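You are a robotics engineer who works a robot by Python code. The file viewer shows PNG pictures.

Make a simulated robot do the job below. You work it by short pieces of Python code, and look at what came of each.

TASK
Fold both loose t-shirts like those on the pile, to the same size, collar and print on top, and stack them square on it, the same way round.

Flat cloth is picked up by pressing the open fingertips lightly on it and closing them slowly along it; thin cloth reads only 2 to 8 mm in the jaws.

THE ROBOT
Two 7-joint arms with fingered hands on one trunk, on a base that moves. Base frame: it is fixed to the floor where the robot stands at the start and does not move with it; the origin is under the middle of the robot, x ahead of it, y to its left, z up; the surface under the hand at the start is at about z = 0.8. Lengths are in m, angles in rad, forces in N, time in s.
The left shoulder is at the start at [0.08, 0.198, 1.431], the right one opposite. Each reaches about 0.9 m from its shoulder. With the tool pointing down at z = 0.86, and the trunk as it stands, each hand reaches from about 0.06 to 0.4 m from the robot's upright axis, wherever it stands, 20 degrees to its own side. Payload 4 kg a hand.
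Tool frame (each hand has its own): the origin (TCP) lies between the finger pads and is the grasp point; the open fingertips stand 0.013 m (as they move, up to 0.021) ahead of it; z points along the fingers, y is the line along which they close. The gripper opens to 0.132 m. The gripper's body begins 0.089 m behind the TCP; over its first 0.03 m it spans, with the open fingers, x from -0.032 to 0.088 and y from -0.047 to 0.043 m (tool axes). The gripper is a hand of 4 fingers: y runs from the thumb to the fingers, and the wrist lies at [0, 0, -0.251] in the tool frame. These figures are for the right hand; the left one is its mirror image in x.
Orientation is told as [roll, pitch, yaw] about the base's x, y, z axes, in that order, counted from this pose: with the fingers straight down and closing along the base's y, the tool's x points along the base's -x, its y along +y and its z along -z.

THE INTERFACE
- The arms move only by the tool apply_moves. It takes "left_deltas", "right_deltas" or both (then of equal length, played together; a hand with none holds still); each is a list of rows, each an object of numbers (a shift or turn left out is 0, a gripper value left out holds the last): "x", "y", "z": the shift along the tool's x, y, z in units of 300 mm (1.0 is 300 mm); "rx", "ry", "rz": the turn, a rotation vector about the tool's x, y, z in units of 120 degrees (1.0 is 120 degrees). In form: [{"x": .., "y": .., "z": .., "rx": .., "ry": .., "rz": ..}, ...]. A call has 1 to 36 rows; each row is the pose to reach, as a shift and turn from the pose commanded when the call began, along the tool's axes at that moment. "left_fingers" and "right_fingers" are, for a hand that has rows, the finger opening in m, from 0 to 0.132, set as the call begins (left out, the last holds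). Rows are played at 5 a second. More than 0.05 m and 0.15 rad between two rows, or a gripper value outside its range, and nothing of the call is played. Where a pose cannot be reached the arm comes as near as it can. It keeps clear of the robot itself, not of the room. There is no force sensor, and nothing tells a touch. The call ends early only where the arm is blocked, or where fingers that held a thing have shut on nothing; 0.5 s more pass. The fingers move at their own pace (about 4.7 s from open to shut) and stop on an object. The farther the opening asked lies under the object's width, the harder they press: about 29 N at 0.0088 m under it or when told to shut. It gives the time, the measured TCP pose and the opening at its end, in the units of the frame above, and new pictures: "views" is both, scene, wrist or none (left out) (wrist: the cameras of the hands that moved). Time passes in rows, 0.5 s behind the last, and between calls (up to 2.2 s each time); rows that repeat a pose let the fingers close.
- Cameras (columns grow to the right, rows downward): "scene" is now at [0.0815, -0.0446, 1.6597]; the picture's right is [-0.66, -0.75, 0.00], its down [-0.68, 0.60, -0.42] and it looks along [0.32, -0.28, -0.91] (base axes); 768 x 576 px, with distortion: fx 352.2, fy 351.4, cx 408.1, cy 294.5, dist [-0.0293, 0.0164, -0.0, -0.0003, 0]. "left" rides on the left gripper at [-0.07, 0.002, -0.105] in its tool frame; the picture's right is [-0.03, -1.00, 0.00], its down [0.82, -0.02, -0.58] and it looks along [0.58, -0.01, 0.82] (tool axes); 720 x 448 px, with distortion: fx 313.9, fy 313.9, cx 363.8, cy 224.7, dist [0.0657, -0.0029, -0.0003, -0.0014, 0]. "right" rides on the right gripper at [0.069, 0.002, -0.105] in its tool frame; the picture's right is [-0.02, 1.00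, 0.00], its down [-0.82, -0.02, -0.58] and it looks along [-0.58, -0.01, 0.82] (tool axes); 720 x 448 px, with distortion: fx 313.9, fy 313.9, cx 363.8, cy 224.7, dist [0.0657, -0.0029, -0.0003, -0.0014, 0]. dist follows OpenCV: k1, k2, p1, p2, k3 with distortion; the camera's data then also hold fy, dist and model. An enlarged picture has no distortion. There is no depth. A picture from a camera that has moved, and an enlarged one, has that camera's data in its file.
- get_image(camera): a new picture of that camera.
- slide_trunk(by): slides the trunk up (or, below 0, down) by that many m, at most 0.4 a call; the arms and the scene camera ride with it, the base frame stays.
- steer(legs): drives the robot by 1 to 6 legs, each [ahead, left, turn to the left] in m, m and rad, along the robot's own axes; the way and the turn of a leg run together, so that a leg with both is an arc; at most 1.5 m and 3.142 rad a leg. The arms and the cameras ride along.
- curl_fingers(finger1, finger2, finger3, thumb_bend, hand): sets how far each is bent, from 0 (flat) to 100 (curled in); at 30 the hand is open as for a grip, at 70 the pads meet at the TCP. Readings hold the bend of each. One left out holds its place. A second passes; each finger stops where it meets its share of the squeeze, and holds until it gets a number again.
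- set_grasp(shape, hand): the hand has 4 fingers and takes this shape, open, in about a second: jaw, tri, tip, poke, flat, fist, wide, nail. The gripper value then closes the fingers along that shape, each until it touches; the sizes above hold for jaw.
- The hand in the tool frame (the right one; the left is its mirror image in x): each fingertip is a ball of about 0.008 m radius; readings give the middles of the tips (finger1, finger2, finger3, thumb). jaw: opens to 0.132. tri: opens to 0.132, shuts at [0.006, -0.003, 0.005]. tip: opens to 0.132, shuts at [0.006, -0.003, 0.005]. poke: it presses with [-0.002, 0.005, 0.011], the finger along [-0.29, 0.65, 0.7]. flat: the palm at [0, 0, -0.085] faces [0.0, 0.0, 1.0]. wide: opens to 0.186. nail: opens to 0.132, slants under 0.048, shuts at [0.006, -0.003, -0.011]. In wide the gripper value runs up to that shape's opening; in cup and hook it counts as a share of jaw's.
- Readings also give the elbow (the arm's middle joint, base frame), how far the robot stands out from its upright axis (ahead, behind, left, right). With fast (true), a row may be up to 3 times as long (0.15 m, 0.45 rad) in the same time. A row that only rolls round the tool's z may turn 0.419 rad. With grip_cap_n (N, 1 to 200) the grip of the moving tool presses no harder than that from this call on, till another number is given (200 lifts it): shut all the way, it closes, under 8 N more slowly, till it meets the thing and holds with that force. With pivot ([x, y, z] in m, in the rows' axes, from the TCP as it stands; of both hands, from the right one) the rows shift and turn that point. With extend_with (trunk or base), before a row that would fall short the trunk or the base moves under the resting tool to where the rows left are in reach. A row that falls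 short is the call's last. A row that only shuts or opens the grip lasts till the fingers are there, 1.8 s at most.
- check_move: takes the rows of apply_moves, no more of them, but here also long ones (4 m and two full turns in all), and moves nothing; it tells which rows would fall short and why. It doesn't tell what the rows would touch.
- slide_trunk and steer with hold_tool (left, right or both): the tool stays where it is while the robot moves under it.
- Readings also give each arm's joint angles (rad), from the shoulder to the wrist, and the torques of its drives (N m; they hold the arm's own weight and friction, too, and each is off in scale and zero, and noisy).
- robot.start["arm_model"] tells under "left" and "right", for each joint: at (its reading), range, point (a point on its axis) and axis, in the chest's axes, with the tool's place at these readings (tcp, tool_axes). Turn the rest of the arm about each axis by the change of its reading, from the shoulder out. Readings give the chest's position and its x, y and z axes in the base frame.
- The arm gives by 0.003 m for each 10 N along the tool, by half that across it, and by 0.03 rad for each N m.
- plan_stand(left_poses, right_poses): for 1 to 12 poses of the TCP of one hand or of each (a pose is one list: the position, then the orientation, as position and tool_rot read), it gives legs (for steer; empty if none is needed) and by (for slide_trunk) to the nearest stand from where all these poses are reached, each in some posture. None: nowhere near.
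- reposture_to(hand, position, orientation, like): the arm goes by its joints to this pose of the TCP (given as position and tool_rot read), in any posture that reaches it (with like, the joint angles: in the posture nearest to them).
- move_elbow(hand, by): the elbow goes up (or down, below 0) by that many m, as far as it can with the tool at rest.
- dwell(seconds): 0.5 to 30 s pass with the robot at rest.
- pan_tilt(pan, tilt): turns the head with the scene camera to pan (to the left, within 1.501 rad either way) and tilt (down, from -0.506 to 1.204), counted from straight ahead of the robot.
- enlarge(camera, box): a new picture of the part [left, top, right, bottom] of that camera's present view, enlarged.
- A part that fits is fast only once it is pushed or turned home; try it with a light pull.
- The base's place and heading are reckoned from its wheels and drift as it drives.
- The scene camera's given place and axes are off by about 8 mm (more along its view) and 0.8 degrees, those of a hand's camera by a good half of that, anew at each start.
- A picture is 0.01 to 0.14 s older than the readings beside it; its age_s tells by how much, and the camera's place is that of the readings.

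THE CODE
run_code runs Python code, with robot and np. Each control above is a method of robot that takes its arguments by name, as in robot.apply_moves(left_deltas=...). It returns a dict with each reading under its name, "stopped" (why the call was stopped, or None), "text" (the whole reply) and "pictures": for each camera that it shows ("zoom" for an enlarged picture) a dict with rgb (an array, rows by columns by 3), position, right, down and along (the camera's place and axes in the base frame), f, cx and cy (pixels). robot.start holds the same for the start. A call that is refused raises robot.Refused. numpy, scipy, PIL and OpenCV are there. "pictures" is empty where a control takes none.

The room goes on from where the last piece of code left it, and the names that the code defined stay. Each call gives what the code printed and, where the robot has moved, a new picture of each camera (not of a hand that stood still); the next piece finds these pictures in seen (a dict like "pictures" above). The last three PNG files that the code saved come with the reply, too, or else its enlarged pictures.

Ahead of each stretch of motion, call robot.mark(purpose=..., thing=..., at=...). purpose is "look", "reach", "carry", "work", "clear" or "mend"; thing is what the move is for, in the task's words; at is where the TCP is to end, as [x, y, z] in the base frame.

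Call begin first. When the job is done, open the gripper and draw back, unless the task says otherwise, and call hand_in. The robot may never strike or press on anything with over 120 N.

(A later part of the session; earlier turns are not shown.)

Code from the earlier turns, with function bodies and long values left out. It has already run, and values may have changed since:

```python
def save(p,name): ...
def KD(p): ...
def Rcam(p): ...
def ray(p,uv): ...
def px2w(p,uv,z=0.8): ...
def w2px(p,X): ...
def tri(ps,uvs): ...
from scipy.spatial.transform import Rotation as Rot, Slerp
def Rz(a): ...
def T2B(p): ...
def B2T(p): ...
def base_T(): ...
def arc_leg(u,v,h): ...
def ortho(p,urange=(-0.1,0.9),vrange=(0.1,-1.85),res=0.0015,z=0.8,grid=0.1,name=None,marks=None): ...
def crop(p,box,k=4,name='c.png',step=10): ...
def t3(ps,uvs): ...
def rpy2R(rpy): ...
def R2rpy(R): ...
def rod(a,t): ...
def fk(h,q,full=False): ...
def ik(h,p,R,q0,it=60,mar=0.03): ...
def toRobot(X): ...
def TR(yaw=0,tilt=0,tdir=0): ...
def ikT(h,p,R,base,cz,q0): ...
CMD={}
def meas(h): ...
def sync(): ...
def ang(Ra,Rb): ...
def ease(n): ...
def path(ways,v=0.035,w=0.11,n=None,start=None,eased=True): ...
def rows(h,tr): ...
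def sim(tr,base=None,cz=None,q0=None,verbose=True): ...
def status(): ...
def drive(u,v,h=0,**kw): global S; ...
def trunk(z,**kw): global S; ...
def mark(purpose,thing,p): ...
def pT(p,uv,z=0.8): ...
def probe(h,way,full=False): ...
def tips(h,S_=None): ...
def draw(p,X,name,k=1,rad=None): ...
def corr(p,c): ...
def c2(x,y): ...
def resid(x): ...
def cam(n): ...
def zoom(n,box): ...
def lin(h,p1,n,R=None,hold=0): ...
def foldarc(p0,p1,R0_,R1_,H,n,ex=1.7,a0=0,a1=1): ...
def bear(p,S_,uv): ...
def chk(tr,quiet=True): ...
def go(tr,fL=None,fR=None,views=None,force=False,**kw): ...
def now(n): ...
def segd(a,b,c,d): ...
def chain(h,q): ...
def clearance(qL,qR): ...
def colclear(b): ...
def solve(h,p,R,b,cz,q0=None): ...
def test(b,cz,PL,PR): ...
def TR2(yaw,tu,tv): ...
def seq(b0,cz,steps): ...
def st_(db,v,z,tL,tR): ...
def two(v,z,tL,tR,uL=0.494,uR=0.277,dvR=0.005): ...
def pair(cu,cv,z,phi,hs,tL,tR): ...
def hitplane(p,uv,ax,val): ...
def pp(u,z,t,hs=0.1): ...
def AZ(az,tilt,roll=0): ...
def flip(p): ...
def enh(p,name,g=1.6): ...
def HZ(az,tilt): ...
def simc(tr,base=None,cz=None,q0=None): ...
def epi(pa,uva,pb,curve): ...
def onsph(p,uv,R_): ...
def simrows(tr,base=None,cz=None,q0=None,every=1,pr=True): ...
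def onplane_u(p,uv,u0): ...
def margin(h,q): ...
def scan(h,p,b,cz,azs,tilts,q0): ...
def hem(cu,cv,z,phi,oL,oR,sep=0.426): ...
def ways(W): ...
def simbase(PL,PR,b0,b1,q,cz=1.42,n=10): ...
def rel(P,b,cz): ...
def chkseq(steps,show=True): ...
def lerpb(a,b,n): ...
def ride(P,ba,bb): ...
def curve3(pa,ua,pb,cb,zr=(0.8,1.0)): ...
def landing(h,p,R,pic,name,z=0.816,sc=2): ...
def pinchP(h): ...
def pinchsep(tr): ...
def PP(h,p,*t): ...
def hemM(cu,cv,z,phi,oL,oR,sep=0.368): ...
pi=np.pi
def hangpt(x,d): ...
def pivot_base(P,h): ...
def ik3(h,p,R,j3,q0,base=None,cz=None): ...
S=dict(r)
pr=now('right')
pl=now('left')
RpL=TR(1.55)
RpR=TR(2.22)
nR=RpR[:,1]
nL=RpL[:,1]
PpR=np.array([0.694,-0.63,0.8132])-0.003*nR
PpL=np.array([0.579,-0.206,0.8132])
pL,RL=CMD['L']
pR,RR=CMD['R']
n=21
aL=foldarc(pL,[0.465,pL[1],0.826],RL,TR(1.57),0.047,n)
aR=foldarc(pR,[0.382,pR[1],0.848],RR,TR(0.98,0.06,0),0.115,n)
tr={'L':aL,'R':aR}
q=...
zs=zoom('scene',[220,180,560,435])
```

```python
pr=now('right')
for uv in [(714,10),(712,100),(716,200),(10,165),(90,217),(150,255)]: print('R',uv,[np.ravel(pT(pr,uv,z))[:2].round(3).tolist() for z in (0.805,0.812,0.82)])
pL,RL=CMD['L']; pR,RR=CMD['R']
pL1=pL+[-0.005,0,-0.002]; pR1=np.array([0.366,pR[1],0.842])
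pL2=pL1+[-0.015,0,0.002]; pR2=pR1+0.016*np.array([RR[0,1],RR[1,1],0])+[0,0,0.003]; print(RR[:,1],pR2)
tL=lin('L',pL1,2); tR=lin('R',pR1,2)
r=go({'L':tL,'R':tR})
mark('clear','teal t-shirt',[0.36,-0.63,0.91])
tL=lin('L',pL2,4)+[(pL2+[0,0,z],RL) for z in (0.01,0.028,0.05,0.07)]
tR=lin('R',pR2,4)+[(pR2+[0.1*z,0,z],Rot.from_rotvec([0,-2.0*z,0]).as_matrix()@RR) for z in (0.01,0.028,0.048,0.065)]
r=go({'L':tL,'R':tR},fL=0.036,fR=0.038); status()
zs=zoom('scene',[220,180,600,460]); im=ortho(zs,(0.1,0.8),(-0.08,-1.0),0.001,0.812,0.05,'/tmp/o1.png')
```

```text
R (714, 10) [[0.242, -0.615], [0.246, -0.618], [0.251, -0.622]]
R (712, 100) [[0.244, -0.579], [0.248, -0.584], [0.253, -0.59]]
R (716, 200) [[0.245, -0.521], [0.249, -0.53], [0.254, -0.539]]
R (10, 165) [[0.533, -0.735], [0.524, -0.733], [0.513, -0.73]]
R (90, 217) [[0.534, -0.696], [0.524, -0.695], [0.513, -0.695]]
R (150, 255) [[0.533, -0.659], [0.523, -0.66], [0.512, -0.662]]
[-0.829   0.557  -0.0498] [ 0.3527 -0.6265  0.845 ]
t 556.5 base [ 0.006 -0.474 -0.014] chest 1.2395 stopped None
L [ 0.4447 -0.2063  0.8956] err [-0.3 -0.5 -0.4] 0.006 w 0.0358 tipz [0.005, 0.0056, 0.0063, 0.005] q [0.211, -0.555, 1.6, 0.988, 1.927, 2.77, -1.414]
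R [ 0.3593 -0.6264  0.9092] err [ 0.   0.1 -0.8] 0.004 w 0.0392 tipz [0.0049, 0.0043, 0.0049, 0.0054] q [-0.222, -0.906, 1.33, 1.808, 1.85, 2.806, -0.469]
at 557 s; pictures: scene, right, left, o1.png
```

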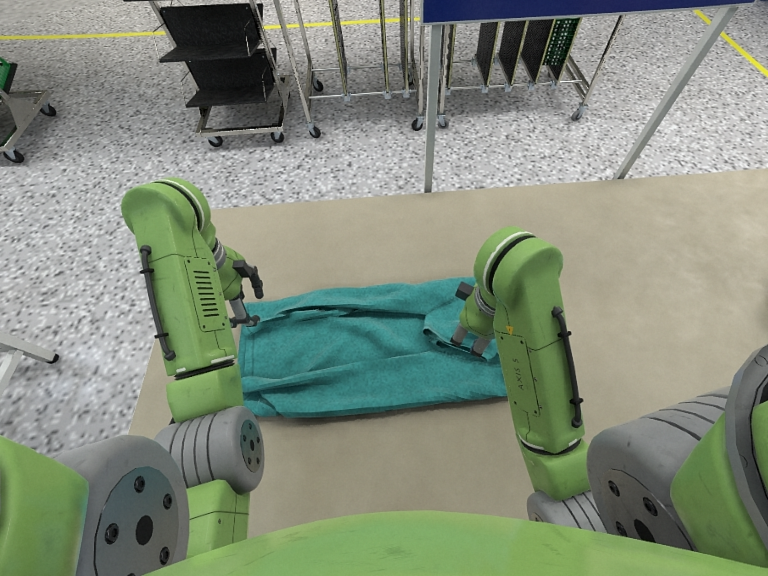

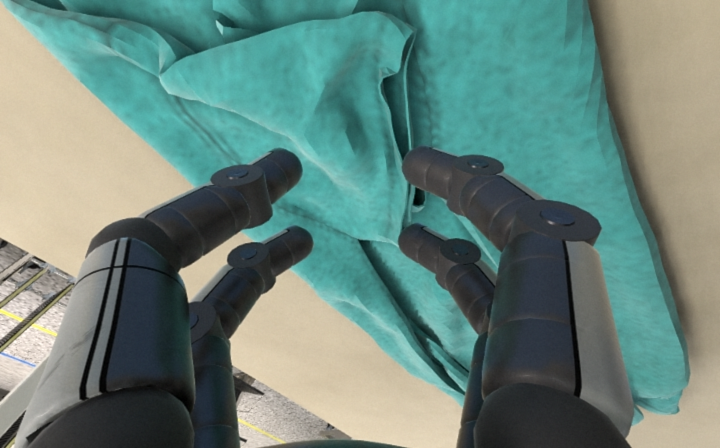

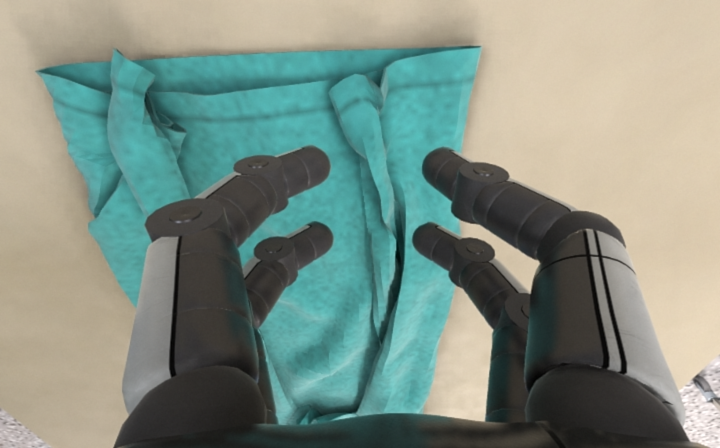

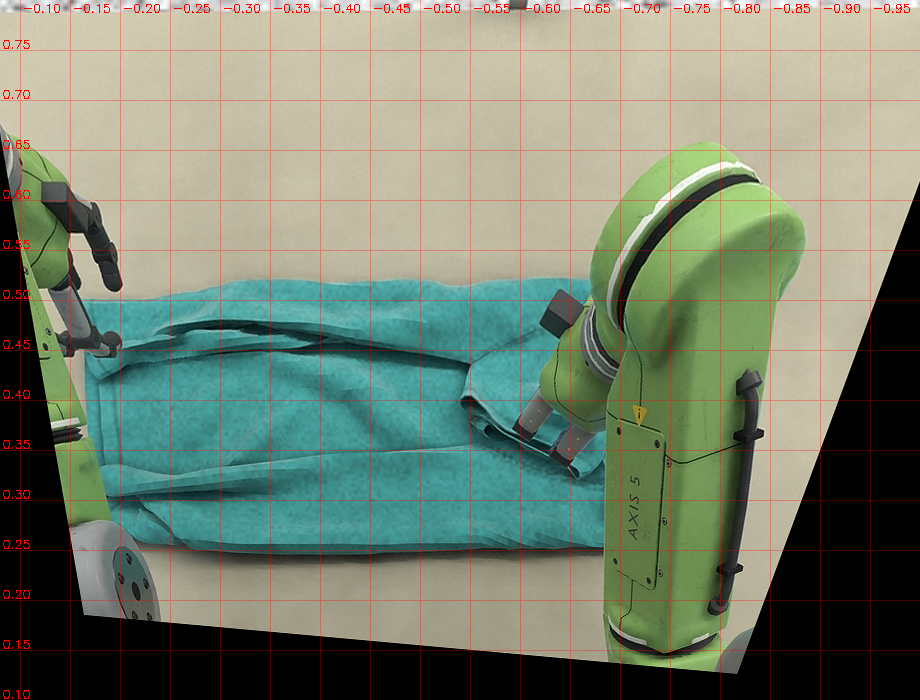

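```python
pl=now('left')
for uv in [(38,71),(110,62),(118,48),(250,53),(400,48),(481,46),(470,120),(95,225)]: print('L',uv,[np.ravel(pT(pl,uv,z))[:2].round(3).tolist() for z in (0.803,0.815)])
def twoM(v,z,tL,tR,uL=0.292,uR=0.474,dvL=0.0): return ([uL,v+dvL,z],TR2(pi,*tL)),([uR,v,z],TR2(pi,*tR))
bH=(-0.06,-0.485,0.42); cz=1.372; b5=(-0.06,-0.77,0.42)
st=[(bH,cz,twoM(-0.165,0.885,(0.0,0.0),(0.0,0.0))),(bH,cz,twoM(-0.185,0.8135,(0,0),(0,0))),(bH,cz,twoM(-0.24,0.92,(0.05,-0.1),(0,0.0))),(bH,cz,twoM(-0.35,1.01,(0.1,-0.2),(0,0.05))),(bH,cz,twoM(-0.46,1.055,(0.15,-0.28),(0.03,0.1)))]
st+=[(b,cz,st[-1][2]) for b in lerpb(bH,b5,3)]
st+=[(b5,cz,twoM(-0.58,1.01,(0.1,-0.27),(0,0.05))),(b5,cz,twoM(-0.69,0.915,(0.05,-0.27),(0,0.0))),(b5,cz,twoM(-0.745,0.843,(0.03,-0.27),(0,0.0)))]
chkseq(st)
```

```text
L (38, 71) [[0.259, -0.177], [0.27, -0.174]]
L (110, 62) [[0.3, -0.17], [0.308, -0.168]]
L (118, 48) [[0.307, -0.163], [0.315, -0.162]]
L (250, 53) [[0.377, -0.163], [0.381, -0.161]]
L (400, 48) [[0.46, -0.159], [0.459, -0.157]]
L (481, 46) [[0.504, -0.158], [0.5, -0.156]]
L (470, 120) [[0.506, -0.197], [0.502, -0.193]]
L (95, 225) [[0.238, -0.282], [0.25, -0.273]]
right hand would fall short: row 2 (row 2: the arm is stretched; short by 0.056 m and 0.0 rad; another posture of the arm reaches the last pose; with extend_with the robot looks for a place from which the rows are in reach)
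1 [-0.06 -0.48  0.42] v -0.17 z 0.89 e 0.000 0.001 clr 0.037 mar 0.34 0.18 Rwrist [ 0.62  0.07 -0.24] [-0.1 -0.1  0.4  1.6  2.1  2.5  0.3] [-0.5  1.2 -0.2  0.3  2.7  1.6 -1.1]
2 [-0.06 -0.48  0.42] v -0.18 z 0.81 e 0.000 0.017 clr 0.043 mar 0.49 0.04 Rwrist [ 0.59  0.05 -0.3 ] [-0.2 -0.   0.2  1.6  2.4  2.2  0.6] [-0.4  1.3 -0.3  0.1  2.8  1.2 -1. ]
3 [-0.06 -0.48  0.42] v -0.24 z 0.92 e 0.000 0.049 clr 0.078 mar 0.14 0.03 Rwrist [ 0.64  0.   -0.22] [-0.3 -0.1  0.5  1.7  2.1  2.7  0.3] [-0.3  1.5 -0.4  0.1  2.8  1.4 -1.3]
4 [-0.06 -0.48  0.42] v -0.35 z 1.01 e 0.000 0.130 clr 0.099 mar 0.04 0.03 Rwrist [ 0.69 -0.12 -0.16] [-0.5 -0.4  1.1  1.5  2.1  2.8  0.5] [-0.1  1.6 -0.4  0.1  2.8  1.7 -1.6]
5 [-0.06 -0.48  0.42] v -0.46 z 1.05 e 0.000 0.187 clr 0.087 mar 0.03 0.03 Rwrist [ 0.69 -0.28 -0.13] [-0.8 -0.3  1.1  1.5  2.1  2.8  0.8] [ 0.1  1.6 -0.4  0.1  2.8  1.8 -1.9]
6 [-0.06 -0.58  0.42] v -0.46 z 1.05 e 0.000 0.153 clr 0.117 mar 0.03 0.03 Rwrist [ 0.7  -0.15 -0.11] [-0.5 -0.5  1.3  1.5  2.2  2.8  0.5] [-0.1  1.7 -0.4  0.1  2.8  1.8 -1.7]
7 [-0.06 -0.68  0.42] v -0.46 z 1.05 e 0.000 0.108 clr 0.134 mar 0.03 0.03 Rwrist [ 0.69 -0.04 -0.1 ] [-0.2 -0.6  1.5  1.3  2.2  2.8  0.3] [-0.2  1.7 -0.4  0.1  2.8  1.7 -1.5]
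8 [-0.06 -0.77  0.42] v -0.46 z 1.05 e 0.000 0.058 clr 0.117 mar 0.04 0.03 Rwrist [ 0.66  0.04 -0.08] [ 0.1 -0.5  1.6  1.   2.2  2.8  0. ] [-0.4  1.7 -0.4  0.1  2.8  1.6 -1.3]
9 [-0.06 -0.77  0.42] v -0.58 z 1.01 e 0.000 0.105 clr 0.120 mar 0.13 0.03 Rwrist [ 0.68 -0.06 -0.15] [-0.3 -0.5  1.2  1.4  2.3  2.7  0.4] [-0.2  1.6 -0.4  0.1  2.8  1.6 -1.5]
10 [-0.06 -0.77  0.42] v -0.69 z 0.92 e 0.000 0.120 clr 0.104 mar 0.34 0.03 Rwrist [ 0.65 -0.16 -0.26] [-0.6 -0.3  0.7  1.5  2.5  2.4  1. ] [-0.1  1.4 -0.4  0.1  2.8  1.5 -1.6]
11 [-0.06 -0.77  0.42] v -0.74 z 0.84 e 0.000 0.106 clr 0.100 mar 0.16 0.03 Rwrist [ 0.62 -0.21 -0.33] [-0.8 -0.1  0.4  1.5  2.7  2.   1.3] [ 0.   1.3 -0.4  0.1  2.8  1.3 -1.6]
at 557 s; pictures: scene
```

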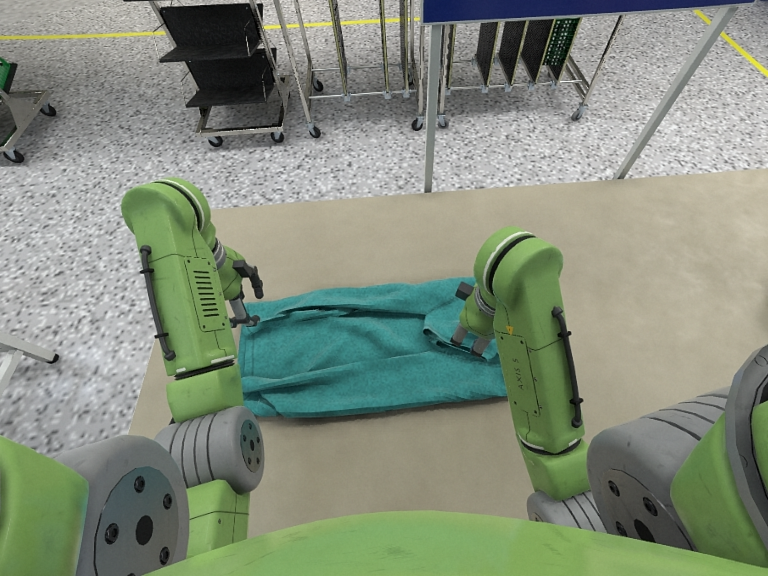

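```python
bH=(-0.065,-0.445,0.42); cz=1.35; b5=(-0.065,-0.765,0.42)
st=[(bH,cz,twoM(-0.165,0.885,(0.04,-0.06),(0.0,0.0))),(bH,cz,twoM(-0.18,0.8135,(0.02,0),(0,0))),(bH,cz,twoM(-0.23,0.92,(0.05,-0.12),(0,0.0))),(bH,cz,twoM(-0.33,1.0,(0.12,-0.22),(0,0.05))),(bH,cz,twoM(-0.43,1.045,(0.18,-0.3),(0.05,0.1)))]
st+=[(b,cz,st[-1][2]) for b in lerpb(bH,b5,3)]
st+=[(b5,cz,twoM(-0.57,1.01,(0.12,-0.27),(0,0.05))),(b5,cz,twoM(-0.69,0.915,(0.05,-0.27),(0,0.0))),(b5,cz,twoM(-0.745,0.843,(0.03,-0.27),(0,0.0)))]
chkseq(st)
```

```text
every row is in reach
1 [-0.06 -0.44  0.42] v -0.17 z 0.89 e 0.000 0.000 clr 0.043 mar 0.21 0.32 Rwrist [ 0.61  0.04 -0.21] [-0.2 -0.1  0.4  1.7  2.1  2.7  0.3] [-0.4  0.7  0.4  0.4  2.5  1.9 -1.3]
2 [-0.06 -0.44  0.42] v -0.18 z 0.81 e 0.000 0.000 clr 0.032 mar 0.55 0.21 Rwrist [ 0.6   0.02 -0.29] [-0.3  0.   0.1  1.7  2.3  2.3  0.6] [-0.4  0.8  0.2  0.4  2.7  1.6 -1.2]
3 [-0.06 -0.44  0.42] v -0.23 z 0.92 e 0.000 0.000 clr 0.043 mar 0.04 0.48 Rwrist [ 0.58 -0.02 -0.18] [-0.3 -0.2  0.6  1.7  2.   2.8  0.3] [-0.3  0.3  0.8  0.6  2.4  2.2 -1.6]
4 [-0.06 -0.44  0.42] v -0.33 z 1.00 e 0.000 0.000 clr 0.048 mar 0.05 0.34 Rwrist [ 0.53 -0.13 -0.1 ] [-0.5 -0.4  1.1  1.5  2.1  2.8  0.6] [-0.2 -0.   1.3  0.7  2.2  2.5 -2. ]
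5 [-0.06 -0.44  0.42] v -0.43 z 1.04 e 0.000 0.000 clr 0.028 mar 0.04 0.03 Rwrist [ 0.48 -0.22 -0.06] [-0.8 -0.3  1.   1.6  2.1  2.8  0.8] [ 0.1 -0.3  1.6  0.8  2.1  2.6 -2.3]
6 [-0.06 -0.55  0.42] v -0.43 z 1.04 e 0.000 0.000 clr 0.063 mar 0.03 0.26 Rwrist [ 0.52 -0.13 -0.06] [-0.5 -0.5  1.3  1.5  2.2  2.8  0.5] [-0.2 -0.1  1.4  0.7  2.1  2.6 -2. ]
7 [-0.06 -0.66  0.42] v -0.43 z 1.04 e 0.000 0.000 clr 0.083 mar 0.03 0.38 Rwrist [ 0.56 -0.03 -0.06] [-0.2 -0.6  1.5  1.3  2.3  2.8  0.2] [-0.3  0.3  1.1  0.7  2.2  2.5 -1.8]
8 [-0.06 -0.76  0.42] v -0.43 z 1.04 e 0.000 0.000 clr 0.083 mar 0.04 0.49 Rwrist [ 0.61  0.07 -0.06] [ 0.1 -0.5  1.6  0.9  2.3  2.8 -0. ] [-0.5  0.8  0.6  0.5  2.4  2.2 -1.5]
9 [-0.06 -0.76  0.42] v -0.57 z 1.01 e 0.000 0.000 clr 0.074 mar 0.10 0.36 Rwrist [ 0.57 -0.05 -0.09] [-0.3 -0.5  1.3  1.3  2.3  2.8  0.4] [-0.3  0.3  1.   0.7  2.2  2.5 -1.8]
10 [-0.06 -0.76  0.42] v -0.69 z 0.92 e 0.000 0.000 clr 0.037 mar 0.39 0.52 Rwrist [ 0.52 -0.15 -0.18] [-0.6 -0.3  0.8  1.5  2.5  2.4  0.9] [-0.1 -0.1  1.1  0.9  2.3  2.3 -1.9]
11 [-0.06 -0.76  0.42] v -0.74 z 0.84 e 0.000 0.000 clr 0.024 mar 0.20 0.45 Rwrist [ 0.5  -0.2  -0.26] [-0.8 -0.1  0.5  1.5  2.7  2.1  1.2] [ 0.  -0.2  0.9  1.   2.4  2.1 -1.9]
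at 557 s; pictures: scene
```

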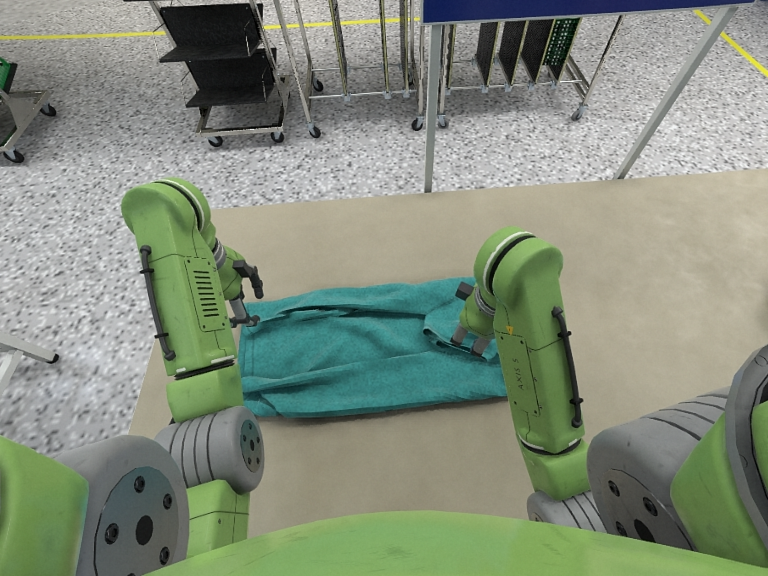

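```python
def twoM(v,z,tL,tR,uL=0.287,uR=0.477,dvL=0.0): return ([uL,v+dvL,z],TR2(pi,*tL)),([uR,v,z],TR2(pi,*tR))
bH=(-0.075,-0.44,0.5); cz=1.36; b5=(-0.075,-0.79,0.5)
HOV=twoM(-0.16,0.885,(0.04,-0.08),(0.0,0.03))
UP=[twoM(-0.225,0.91,(0.07,-0.14),(0.02,0.05)),twoM(-0.32,0.985,(0.16,-0.24),(0.05,0.1)),twoM(-0.42,1.025,(0.27,-0.3),(0.1,0.14))]
DN=[twoM(-0.57,1.0,(0.2,-0.28),(0.06,0.12)),twoM(-0.69,0.915,(0.08,-0.27),(0.02,0.1)),twoM(-0.745,0.845,(0.03,-0.27),(0,0.08))]
st=[(bH,cz,HOV),(bH,cz,twoM(-0.18,0.8135,(0.0,-0.02),(0,0.02),dvL=-0.01))]+[(bH,cz,x) for x in UP]
st+=[(b,cz,UP[-1]) for b in lerpb(bH,b5,3)]+[(b5,cz,x) for x in DN]
chkseq(st)
```

```text
every row is in reach
1 [-0.08 -0.44  0.5 ] v -0.16 z 0.89 e 0.000 0.000 clr 0.054 mar 0.29 0.30 Rwrist [ 0.62 -0.03 -0.22] [-0.3  0.   0.3  1.6  2.2  2.6  0.3] [-0.3  0.6  0.5  0.5  2.6  1.9 -1.4]
2 [-0.08 -0.44  0.5 ] v -0.19 z 0.81 e 0.000 0.000 clr 0.030 mar 0.50 0.20 Rwrist [ 0.61 -0.04 -0.3 ] [-0.4  0.1  0.1  1.6  2.4  2.2  0.7] [-0.3  0.6  0.3  0.5  2.7  1.7 -1.3]
3 [-0.08 -0.44  0.5 ] v -0.23 z 0.91 e 0.000 0.000 clr 0.057 mar 0.17 0.41 Rwrist [ 0.58 -0.08 -0.2 ] [-0.4  0.   0.3  1.8  2.2  2.7  0.4] [-0.2  0.3  0.8  0.7  2.4  2.1 -1.6]
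4 [-0.08 -0.44  0.5 ] v -0.32 z 0.98 e 0.000 0.000 clr 0.058 mar 0.05 0.45 Rwrist [ 0.52 -0.18 -0.13] [-0.6 -0.1  0.6  1.7  2.1  2.8  0.5] [-0.  -0.1  1.2  0.9  2.3  2.4 -1.9]
5 [-0.08 -0.44  0.5 ] v -0.42 z 1.02 e 0.000 0.000 clr 0.033 mar 0.15 0.21 Rwrist [ 0.46 -0.27 -0.09] [-0.9 -0.   0.5  1.9  2.2  2.7  0.9] [ 0.2 -0.4  1.5  1.   2.2  2.5 -2.2]
6 [-0.08 -0.56  0.5 ] v -0.42 z 1.02 e 0.000 0.000 clr 0.074 mar 0.03 0.40 Rwrist [ 0.51 -0.16 -0.09] [-0.5 -0.2  0.7  1.8  2.2  2.8  0.5] [-0.1 -0.1  1.3  0.9  2.3  2.5 -1.9]
7 [-0.08 -0.67  0.5 ] v -0.42 z 1.02 e 0.000 0.000 clr 0.094 mar 0.03 0.54 Rwrist [ 0.57 -0.06 -0.09] [-0.2 -0.3  1.   1.6  2.3  2.8  0.2] [-0.3  0.3  1.   0.8  2.3  2.3 -1.6]
8 [-0.08 -0.79  0.5 ] v -0.42 z 1.02 e 0.000 0.000 clr 0.094 mar 0.03 0.39 Rwrist [ 0.62  0.04 -0.09] [ 0.1 -0.2  1.1  1.2  2.3  2.8 -0.1] [-0.4  0.8  0.5  0.5  2.5  2.  -1.3]
9 [-0.08 -0.79  0.5 ] v -0.57 z 1.00 e 0.000 0.000 clr 0.091 mar 0.09 0.52 Rwrist [ 0.56 -0.09 -0.11] [-0.3 -0.3  0.9  1.6  2.3  2.8  0.3] [-0.2  0.2  1.   0.8  2.3  2.3 -1.7]
10 [-0.08 -0.79  0.5 ] v -0.69 z 0.92 e 0.000 0.000 clr 0.058 mar 0.40 0.44 Rwrist [ 0.52 -0.2  -0.19] [-0.6 -0.1  0.5  1.6  2.5  2.5  0.8] [ 0.  -0.1  1.   1.   2.4  2.2 -1.8]
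11 [-0.08 -0.79  0.5 ] v -0.74 z 0.84 e 0.000 0.000 clr 0.042 mar 0.21 0.33 Rwrist [ 0.5  -0.24 -0.26] [-0.8  0.   0.2  1.5  2.7  2.1  1.1] [ 0.1 -0.1  0.9  1.   2.5  2.  -1.9]
at 557 s; pictures: scene
```

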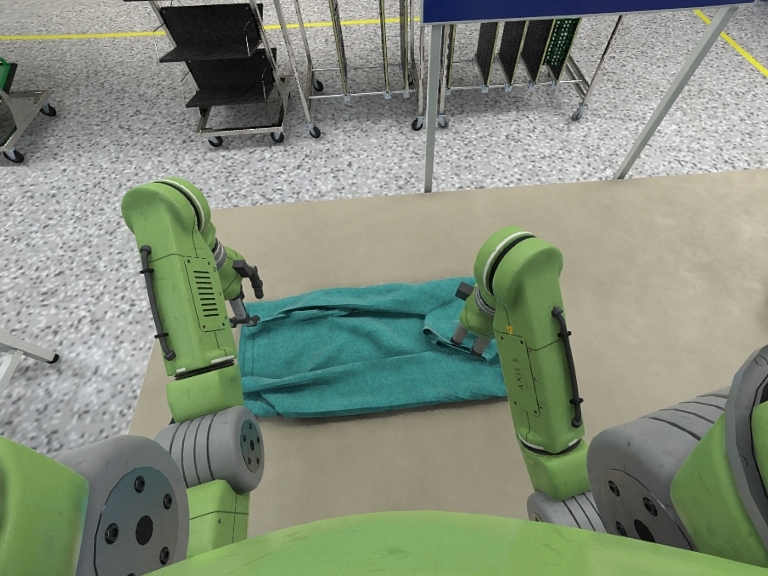

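```python
mark('reach','teal t-shirt: the hem end, to fold it over to the collar',[0.477,-0.18,0.8135])
r=trunk(1.36); r=drive(*bH); status()
mL=([0.24,-0.09,0.96],TR(2.65,0.1,-0.6)); mR=([0.44,-0.27,0.97],TR(2.35,0.05,0.5))
tr=path({'L':[mL,HOV[0]],'R':[mR,HOV[1]]},v=0.04,w=0.14); simc(tr)
r=go(tr,fL=0.046,fR=0.046); status()
```

```text
t 560.8 base [-0.079 -0.446  0.497] chest 1.354 stopped None
L [0.1746 0.0059 1.016 ] err [0. 0. 0.] 0.000 w 0.0358 tipz [0.005, 0.0056, 0.0063, 0.005] q [0.213, -0.572, 1.646, 0.96, 1.946, 2.751, -1.398]
R [ 0.3033 -0.4032  1.0299] err [0. 0. 0.] 0.000 w 0.039 tipz [0.0049, 0.0043, 0.0049, 0.0054] q [-0.215, -0.997, 1.442, 1.754, 1.957, 2.695, -0.37]
n 15 err L 0.000 R 0.000 dq 0.15 0.15 clear 0.055 maxsep 0.414 [-0.26 -0.03  0.47  1.53  2.21  2.55  0.35] [-0.31  0.63  0.52  0.37  2.59  1.82 -1.34]
t 564.4 base [-0.079 -0.446  0.497] chest 1.3524 stopped None
L [ 0.2872 -0.16    0.8853] err [0.2 0.  0.3] 0.008 w 0.0454 tipz [0.0047, 0.0065, 0.006, 0.0054] q [-0.264, -0.22, 0.824, 1.3, 2.306, 2.416, 0.445]
R [ 0.4769 -0.1598  0.8847] err [-0.1  0.2 -0.3] 0.003 w 0.0464 tipz [0.0047, 0.0052, 0.0056, 0.0049] q [-0.318, 0.579, 0.565, 0.419, 2.566, 1.866, -1.353]
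at 564 s; pictures: scene, right, left
```

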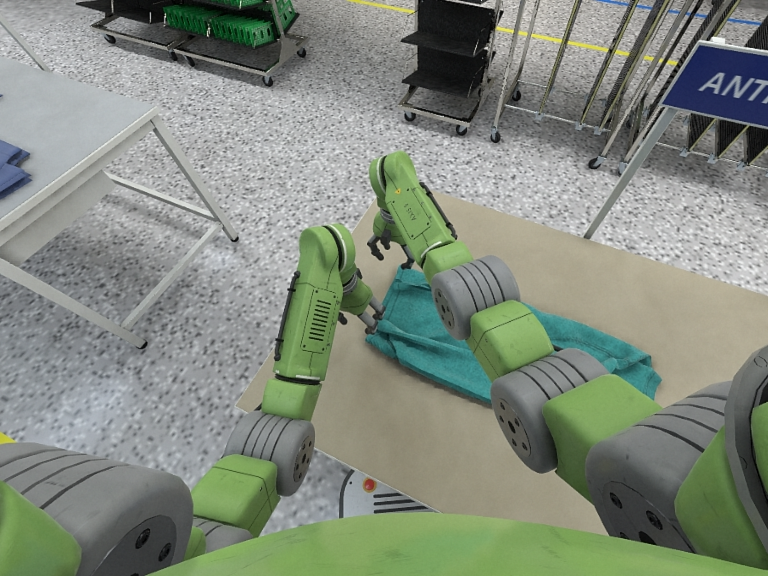

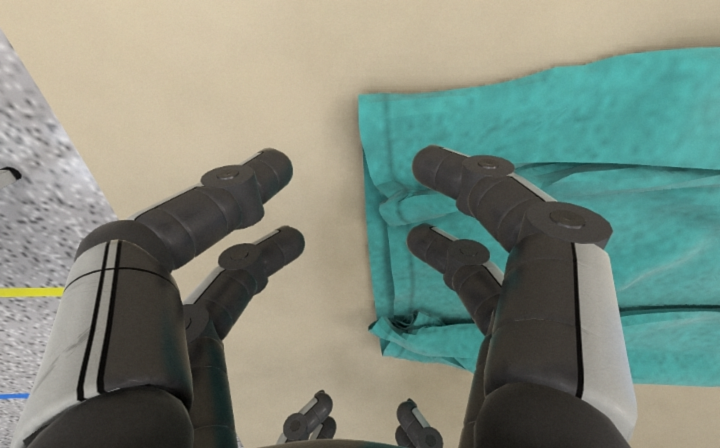

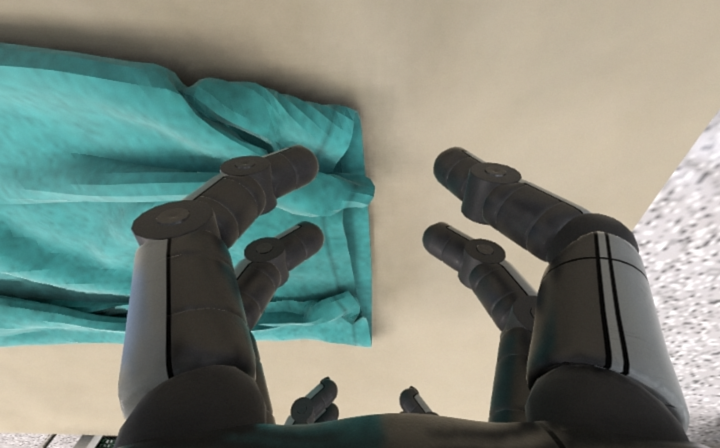

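```python
status()
print(UP); print(DN); print(b5)
```

```text
t 564.4 base [-0.079 -0.446  0.497] chest 1.3524 stopped None
L [ 0.2872 -0.16    0.8853] err [0.2 0.  0.3] 0.008 w 0.0454 tipz [0.0047, 0.0065, 0.006, 0.0054] q [-0.264, -0.22, 0.824, 1.3, 2.306, 2.416, 0.445]
R [ 0.4769 -0.1598  0.8847] err [-0.1  0.2 -0.3] 0.003 w 0.0464 tipz [0.0047, 0.0052, 0.0056, 0.0049] q [-0.318, 0.579, 0.565, 0.419, 2.566, 1.866, -1.353]
[(([0.287, -0.225, 0.91], array([[ 0.9976, -0.0049,  0.0697],
       [ 0.0049, -0.9902, -0.1394],
       [ 0.0697,  0.1394, -0.9878]])), ([0.477, -0.225, 0.91], array([[ 0.9998,  0.0005,  0.02  ],
       [-0.0005, -0.9988,  0.05  ],
       [ 0.02  , -0.05  , -0.9986]]))), (([0.287, -0.32, 0.985], array([[ 0.9873, -0.0191,  0.1578],
       [ 0.0191, -0.9714, -0.2367],
       [ 0.1578,  0.2367, -0.9587]])), ([0.477, -0.32, 0.985], array([[ 0.9988,  0.0025,  0.0499],
       [-0.0025, -0.995 ,  0.0998],
       [ 0.0499, -0.0998, -0.9938]]))), (([0.287, -0.42, 1.025], array([[ 0.964 , -0.04  ,  0.2627],
       [ 0.04  , -0.9556, -0.2919],
       [ 0.2627,  0.2919, -0.9196]])), ([0.477, -0.42, 1.025], array([[ 0.995 ,  0.007 ,  0.0995],
       [-0.007 , -0.9902,  0.1393],
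       [ 0.0995, -0.1393, -0.9852]])))]
[(([0.287, -0.57, 1.0], array([[ 0.9802, -0.0277,  0.1961],
       [ 0.0277, -0.9612, -0.2745],
       [ 0.1961,  0.2745, -0.9414]])), ([0.477, -0.57, 1.0], array([[ 0.9982,  0.0036,  0.0598],
       [-0.0036, -0.9928,  0.1196],
       [ 0.0598, -0.1196, -0.991 ]]))), (([0.287, -0.69, 0.915], array([[ 0.9968, -0.0107,  0.0789],
       [ 0.0107, -0.9638, -0.2664],
       [ 0.0789,  0.2664, -0.9606]])), ([0.477, -0.69, 0.915], array([[ 0.9998,  0.001 ,  0.02  ],
       [-0.001 , -0.995 ,  0.0998],
       [ 0.02  , -0.0998, -0.9948]]))), (([0.287, -0.745, 0.845], array([[ 0.9996, -0.004 ,  0.0296],
       [ 0.004 , -0.9638, -0.2667],
       [ 0.0296,  0.2667, -0.9633]])), ([0.477, -0.745, 0.845], array([[ 1.    , -0.    ,  0.    ],
       [-0.    , -0.9968,  0.0799],
       [-0.    , -0.0799, -0.9968]])))]
(-0.075, -0.79, 0.5)
at 564 s; pictures: none, as the robot has not moved
```

```python
PIN=twoM(-0.18,0.8135,(0,-0.02),(0,0.02),dvL=-0.01)
pl=now('left'); pr=now('right'); ps=now('scene')
print(landing('L',*PIN[0],pl,'a.png',z=0.806,sc=1.6).round(3)); print(landing('R',*PIN[1],pr,'b.png',z=0.806,sc=1.6).round(3))
ortho(ps,(0.1,0.7),(0.0,-0.95),0.001,0.808,0.05,'c.png')
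```

```text
[[ 0.269 -0.222  0.809]
 [ 0.304 -0.221  0.808]
 [ 0.304 -0.159  0.807]
 [ 0.269 -0.159  0.807]]
[[ 0.495 -0.211  0.808]
 [ 0.459 -0.211  0.808]
 [ 0.459 -0.15   0.809]
 [ 0.495 -0.149  0.809]]
at 564 s; pictures: a.png, b.png, c.png
```

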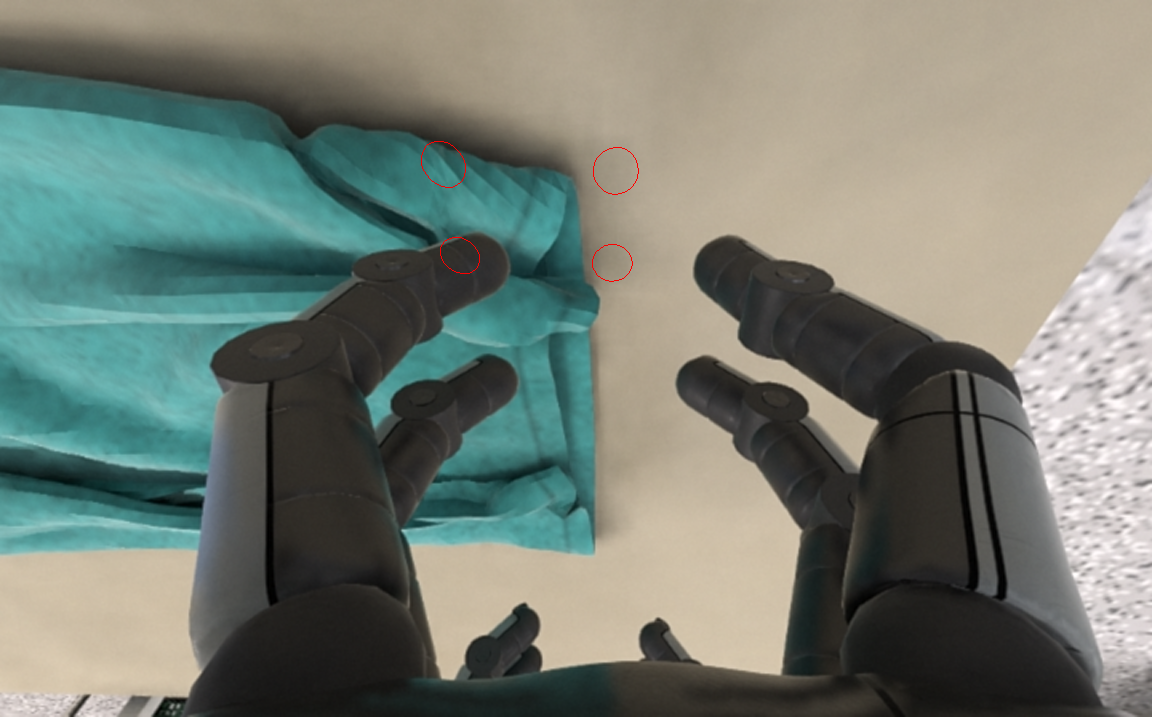

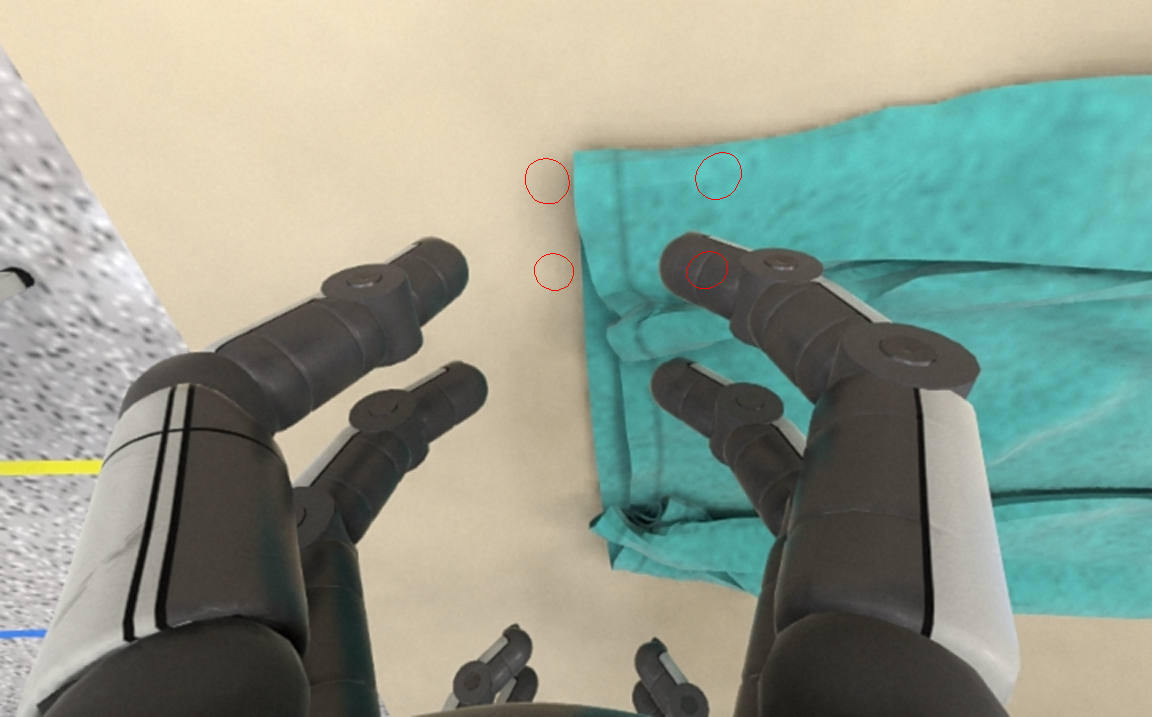

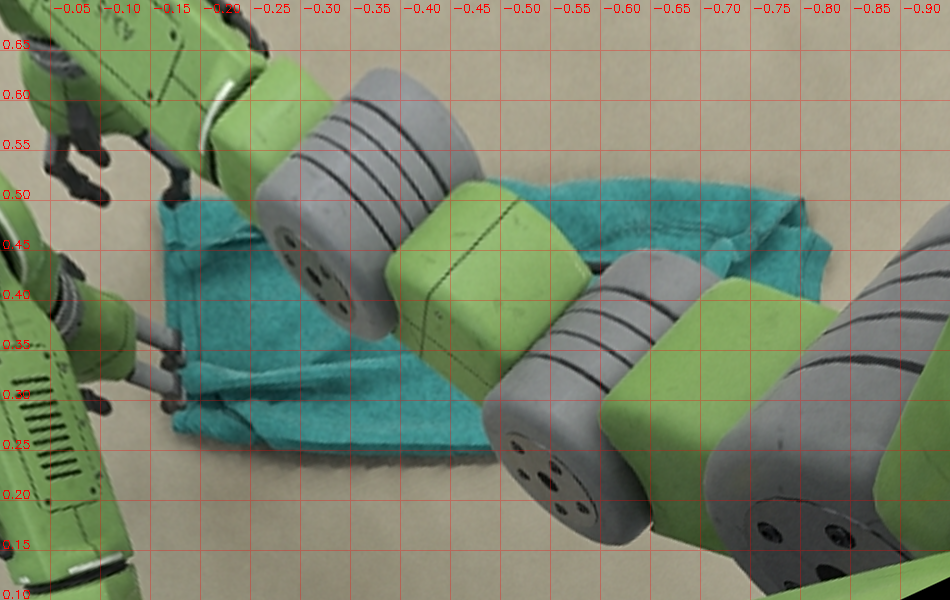

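```python
PIN=twoM(-0.181,0.8135,(0,-0.02),(0,0.02),uL=0.289,uR=0.476,dvL=-0.009)
mark('reach','teal t-shirt hem',PIN[0][0])
MID=twoM(-0.177,0.84,(0,-0.02),(0,0.02),uL=0.289,uR=0.476,dvL=-0.009)
go(path(ways([MID,PIN]),v=0.018)); status()
pl=now('left'); pr=now('right'); enh(pl,'a.png'); enh(pr,'b.png')
```

```text
t 565.9 base [-0.079 -0.446  0.497] chest 1.3528 stopped None
L [ 0.2901 -0.1914  0.8187] err [ 1.1 -1.4  5.2] 0.010 w 0.0454 tipz [0.0047, 0.0039, 0.006, 0.0054] q [-0.379, -0.138, 0.609, 1.272, 2.417, 2.155, 0.709]
R [ 0.4767 -0.1805  0.8183] err [0.7 0.5 4.8] 0.006 w 0.0464 tipz [0.0051, 0.0041, 0.0056, 0.0049] q [-0.295, 0.623, 0.374, 0.407, 2.655, 1.658, -1.283]
at 567 s; pictures: scene, right, left, a.png, b.png
```

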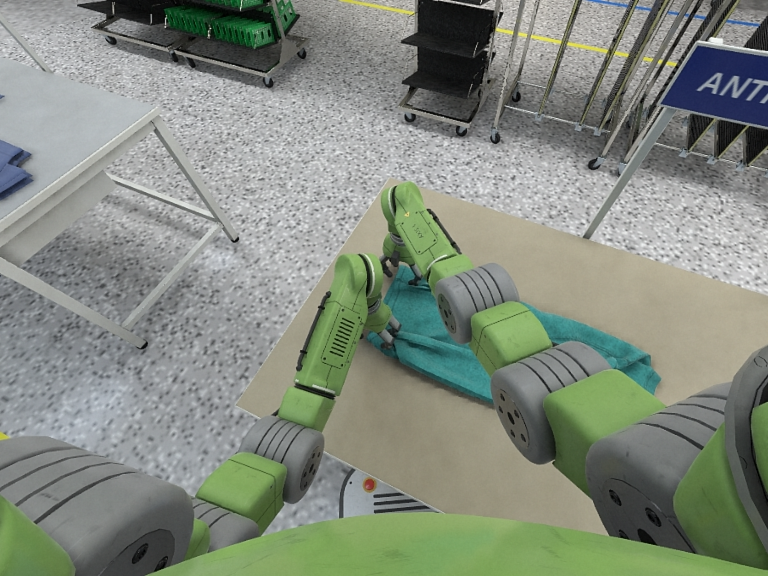

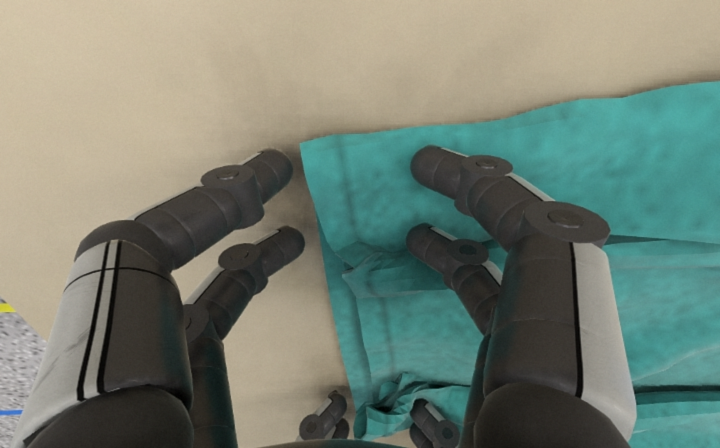

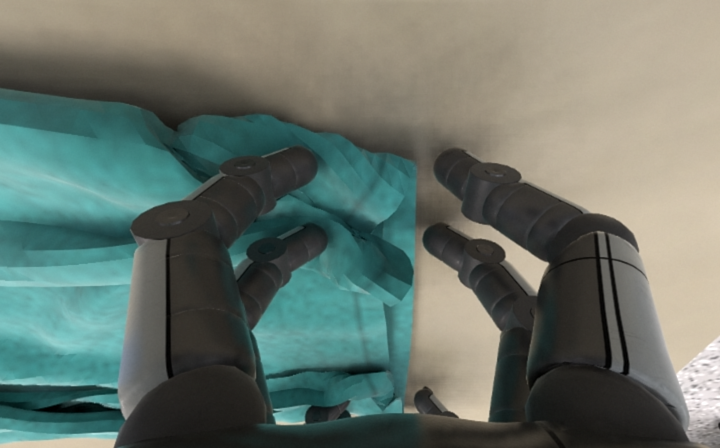

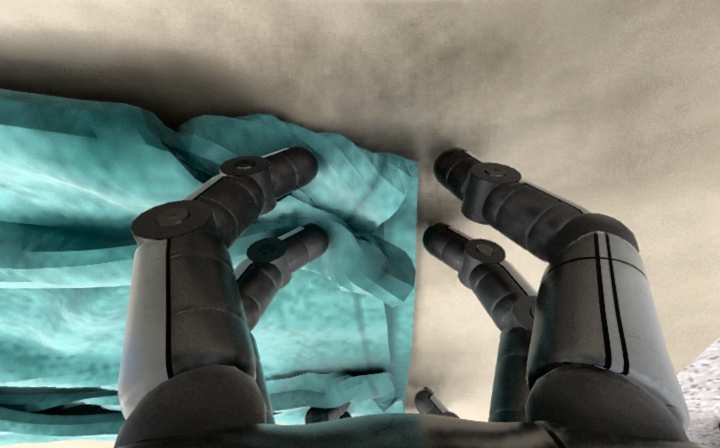

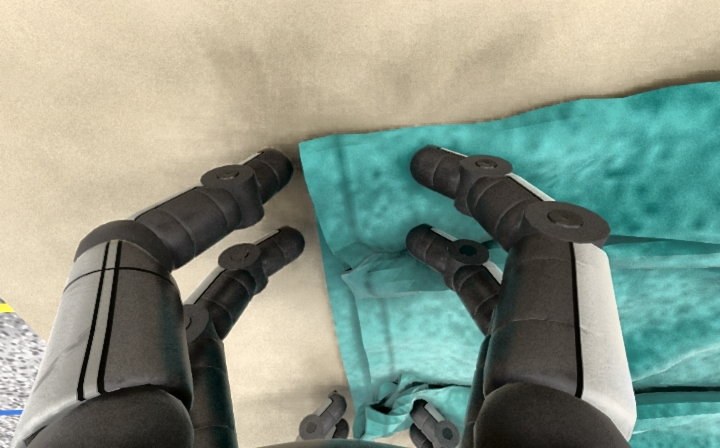

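```python
mark('reach','teal t-shirt hem',CMD['L'][0]+[0,-0.012,0])
go({h:lin(h,CMD[h][0]+np.array([0,-0.012,0.0005]),7,hold=1) for h in 'LR'},0.0,0.0); status()
enh(zoom('left',[240,90,500,310]),'a.png'); enh(zoom('right',[220,90,480,310]),'b.png')
```

```text
t 569.4 base [-0.079 -0.446  0.497] chest 1.3525 stopped None
L [ 0.2904 -0.2025  0.8189] err [ 1.4 -0.5  4.9] 0.010 w 0.0 tipz [0.0069, 0.0033, 0.0062, 0.0069] q [-0.41, -0.141, 0.609, 1.279, 2.41, 2.161, 0.738]
R [ 0.4776 -0.1924  0.8192] err [1.6 0.6 5.2] 0.006 w 0.0 tipz [0.0067, 0.0065, 0.0061, 0.006] q [-0.278, 0.543, 0.449, 0.447, 2.635, 1.702, -1.316]
at 570 s; pictures: scene, right, left, a.png, b.png
```

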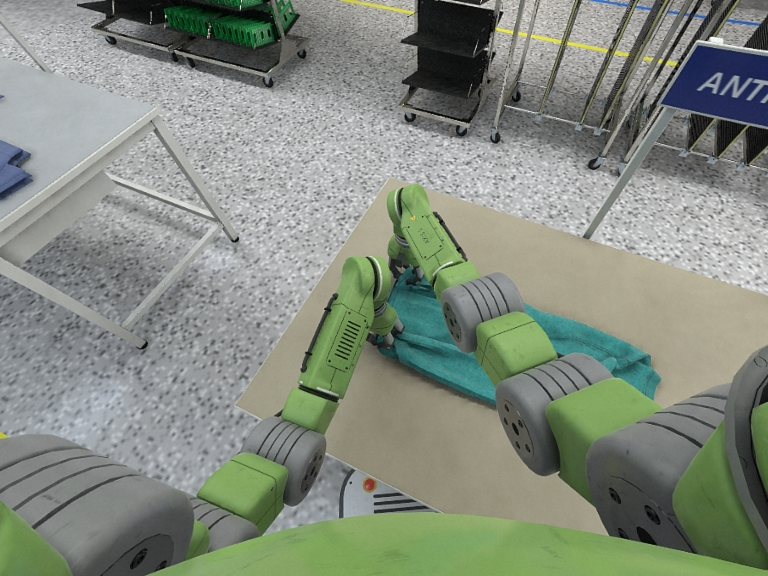

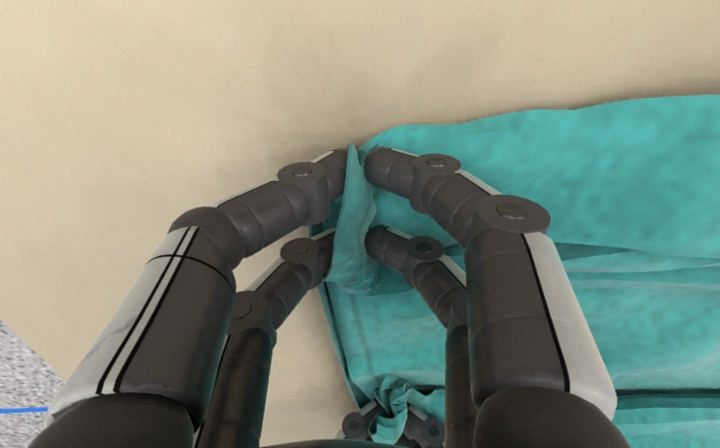

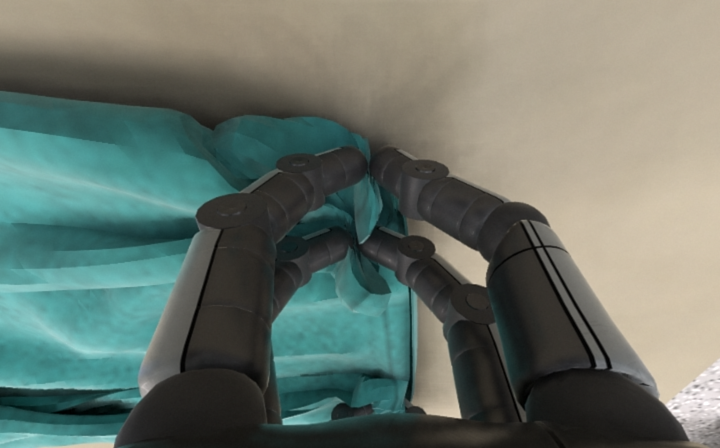

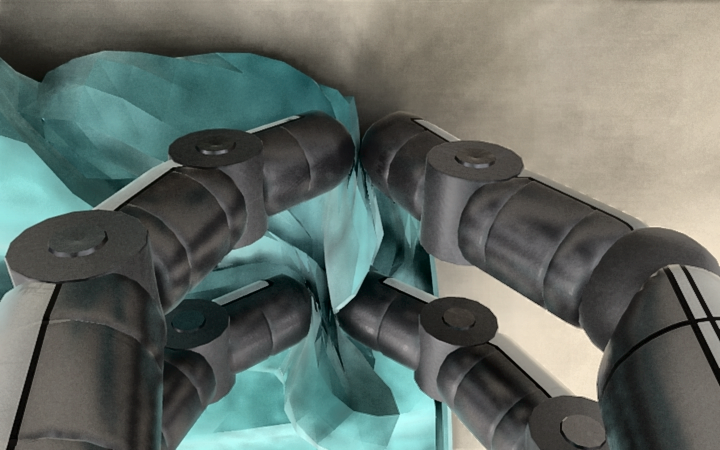

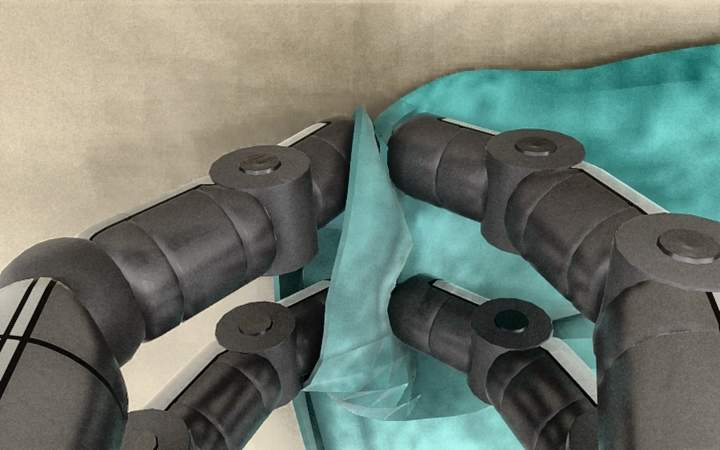

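```python
mark('work','fold teal t-shirt in half',UP[0][0][0])
W0=twoM(-0.20,0.85,(0.02,-0.05),(0,0.02),uL=0.288,uR=0.4765,dvL=-0.006)
go(path(ways([W0,UP[0]]),v=0.022)); status()
enh(now('left'),'a.png'); enh(now('right'),'b.png'); enh(zoom('scene',[300,180,560,400]),'c.png')
```

```text
t 572.5 base [-0.079 -0.446  0.497] chest 1.3577 stopped None
L [ 0.2875 -0.2255  0.9099] err [ 0.5 -0.5 -0.1] 0.005 w 0.0 tipz [0.0051, 0.0019, 0.0042, 0.0054] q [-0.391, -0.241, 0.789, 1.436, 2.318, 2.487, 0.546]
R [ 0.4778 -0.2252  0.9102] err [ 0.8 -0.2  0.2] 0.003 w 0.0 tipz [0.0049, 0.0054, 0.0053, 0.0052] q [-0.229, 0.243, 0.855, 0.628, 2.466, 2.066, -1.539]
at 574 s; pictures: scene, right, left, a.png, b.png, c.png
```

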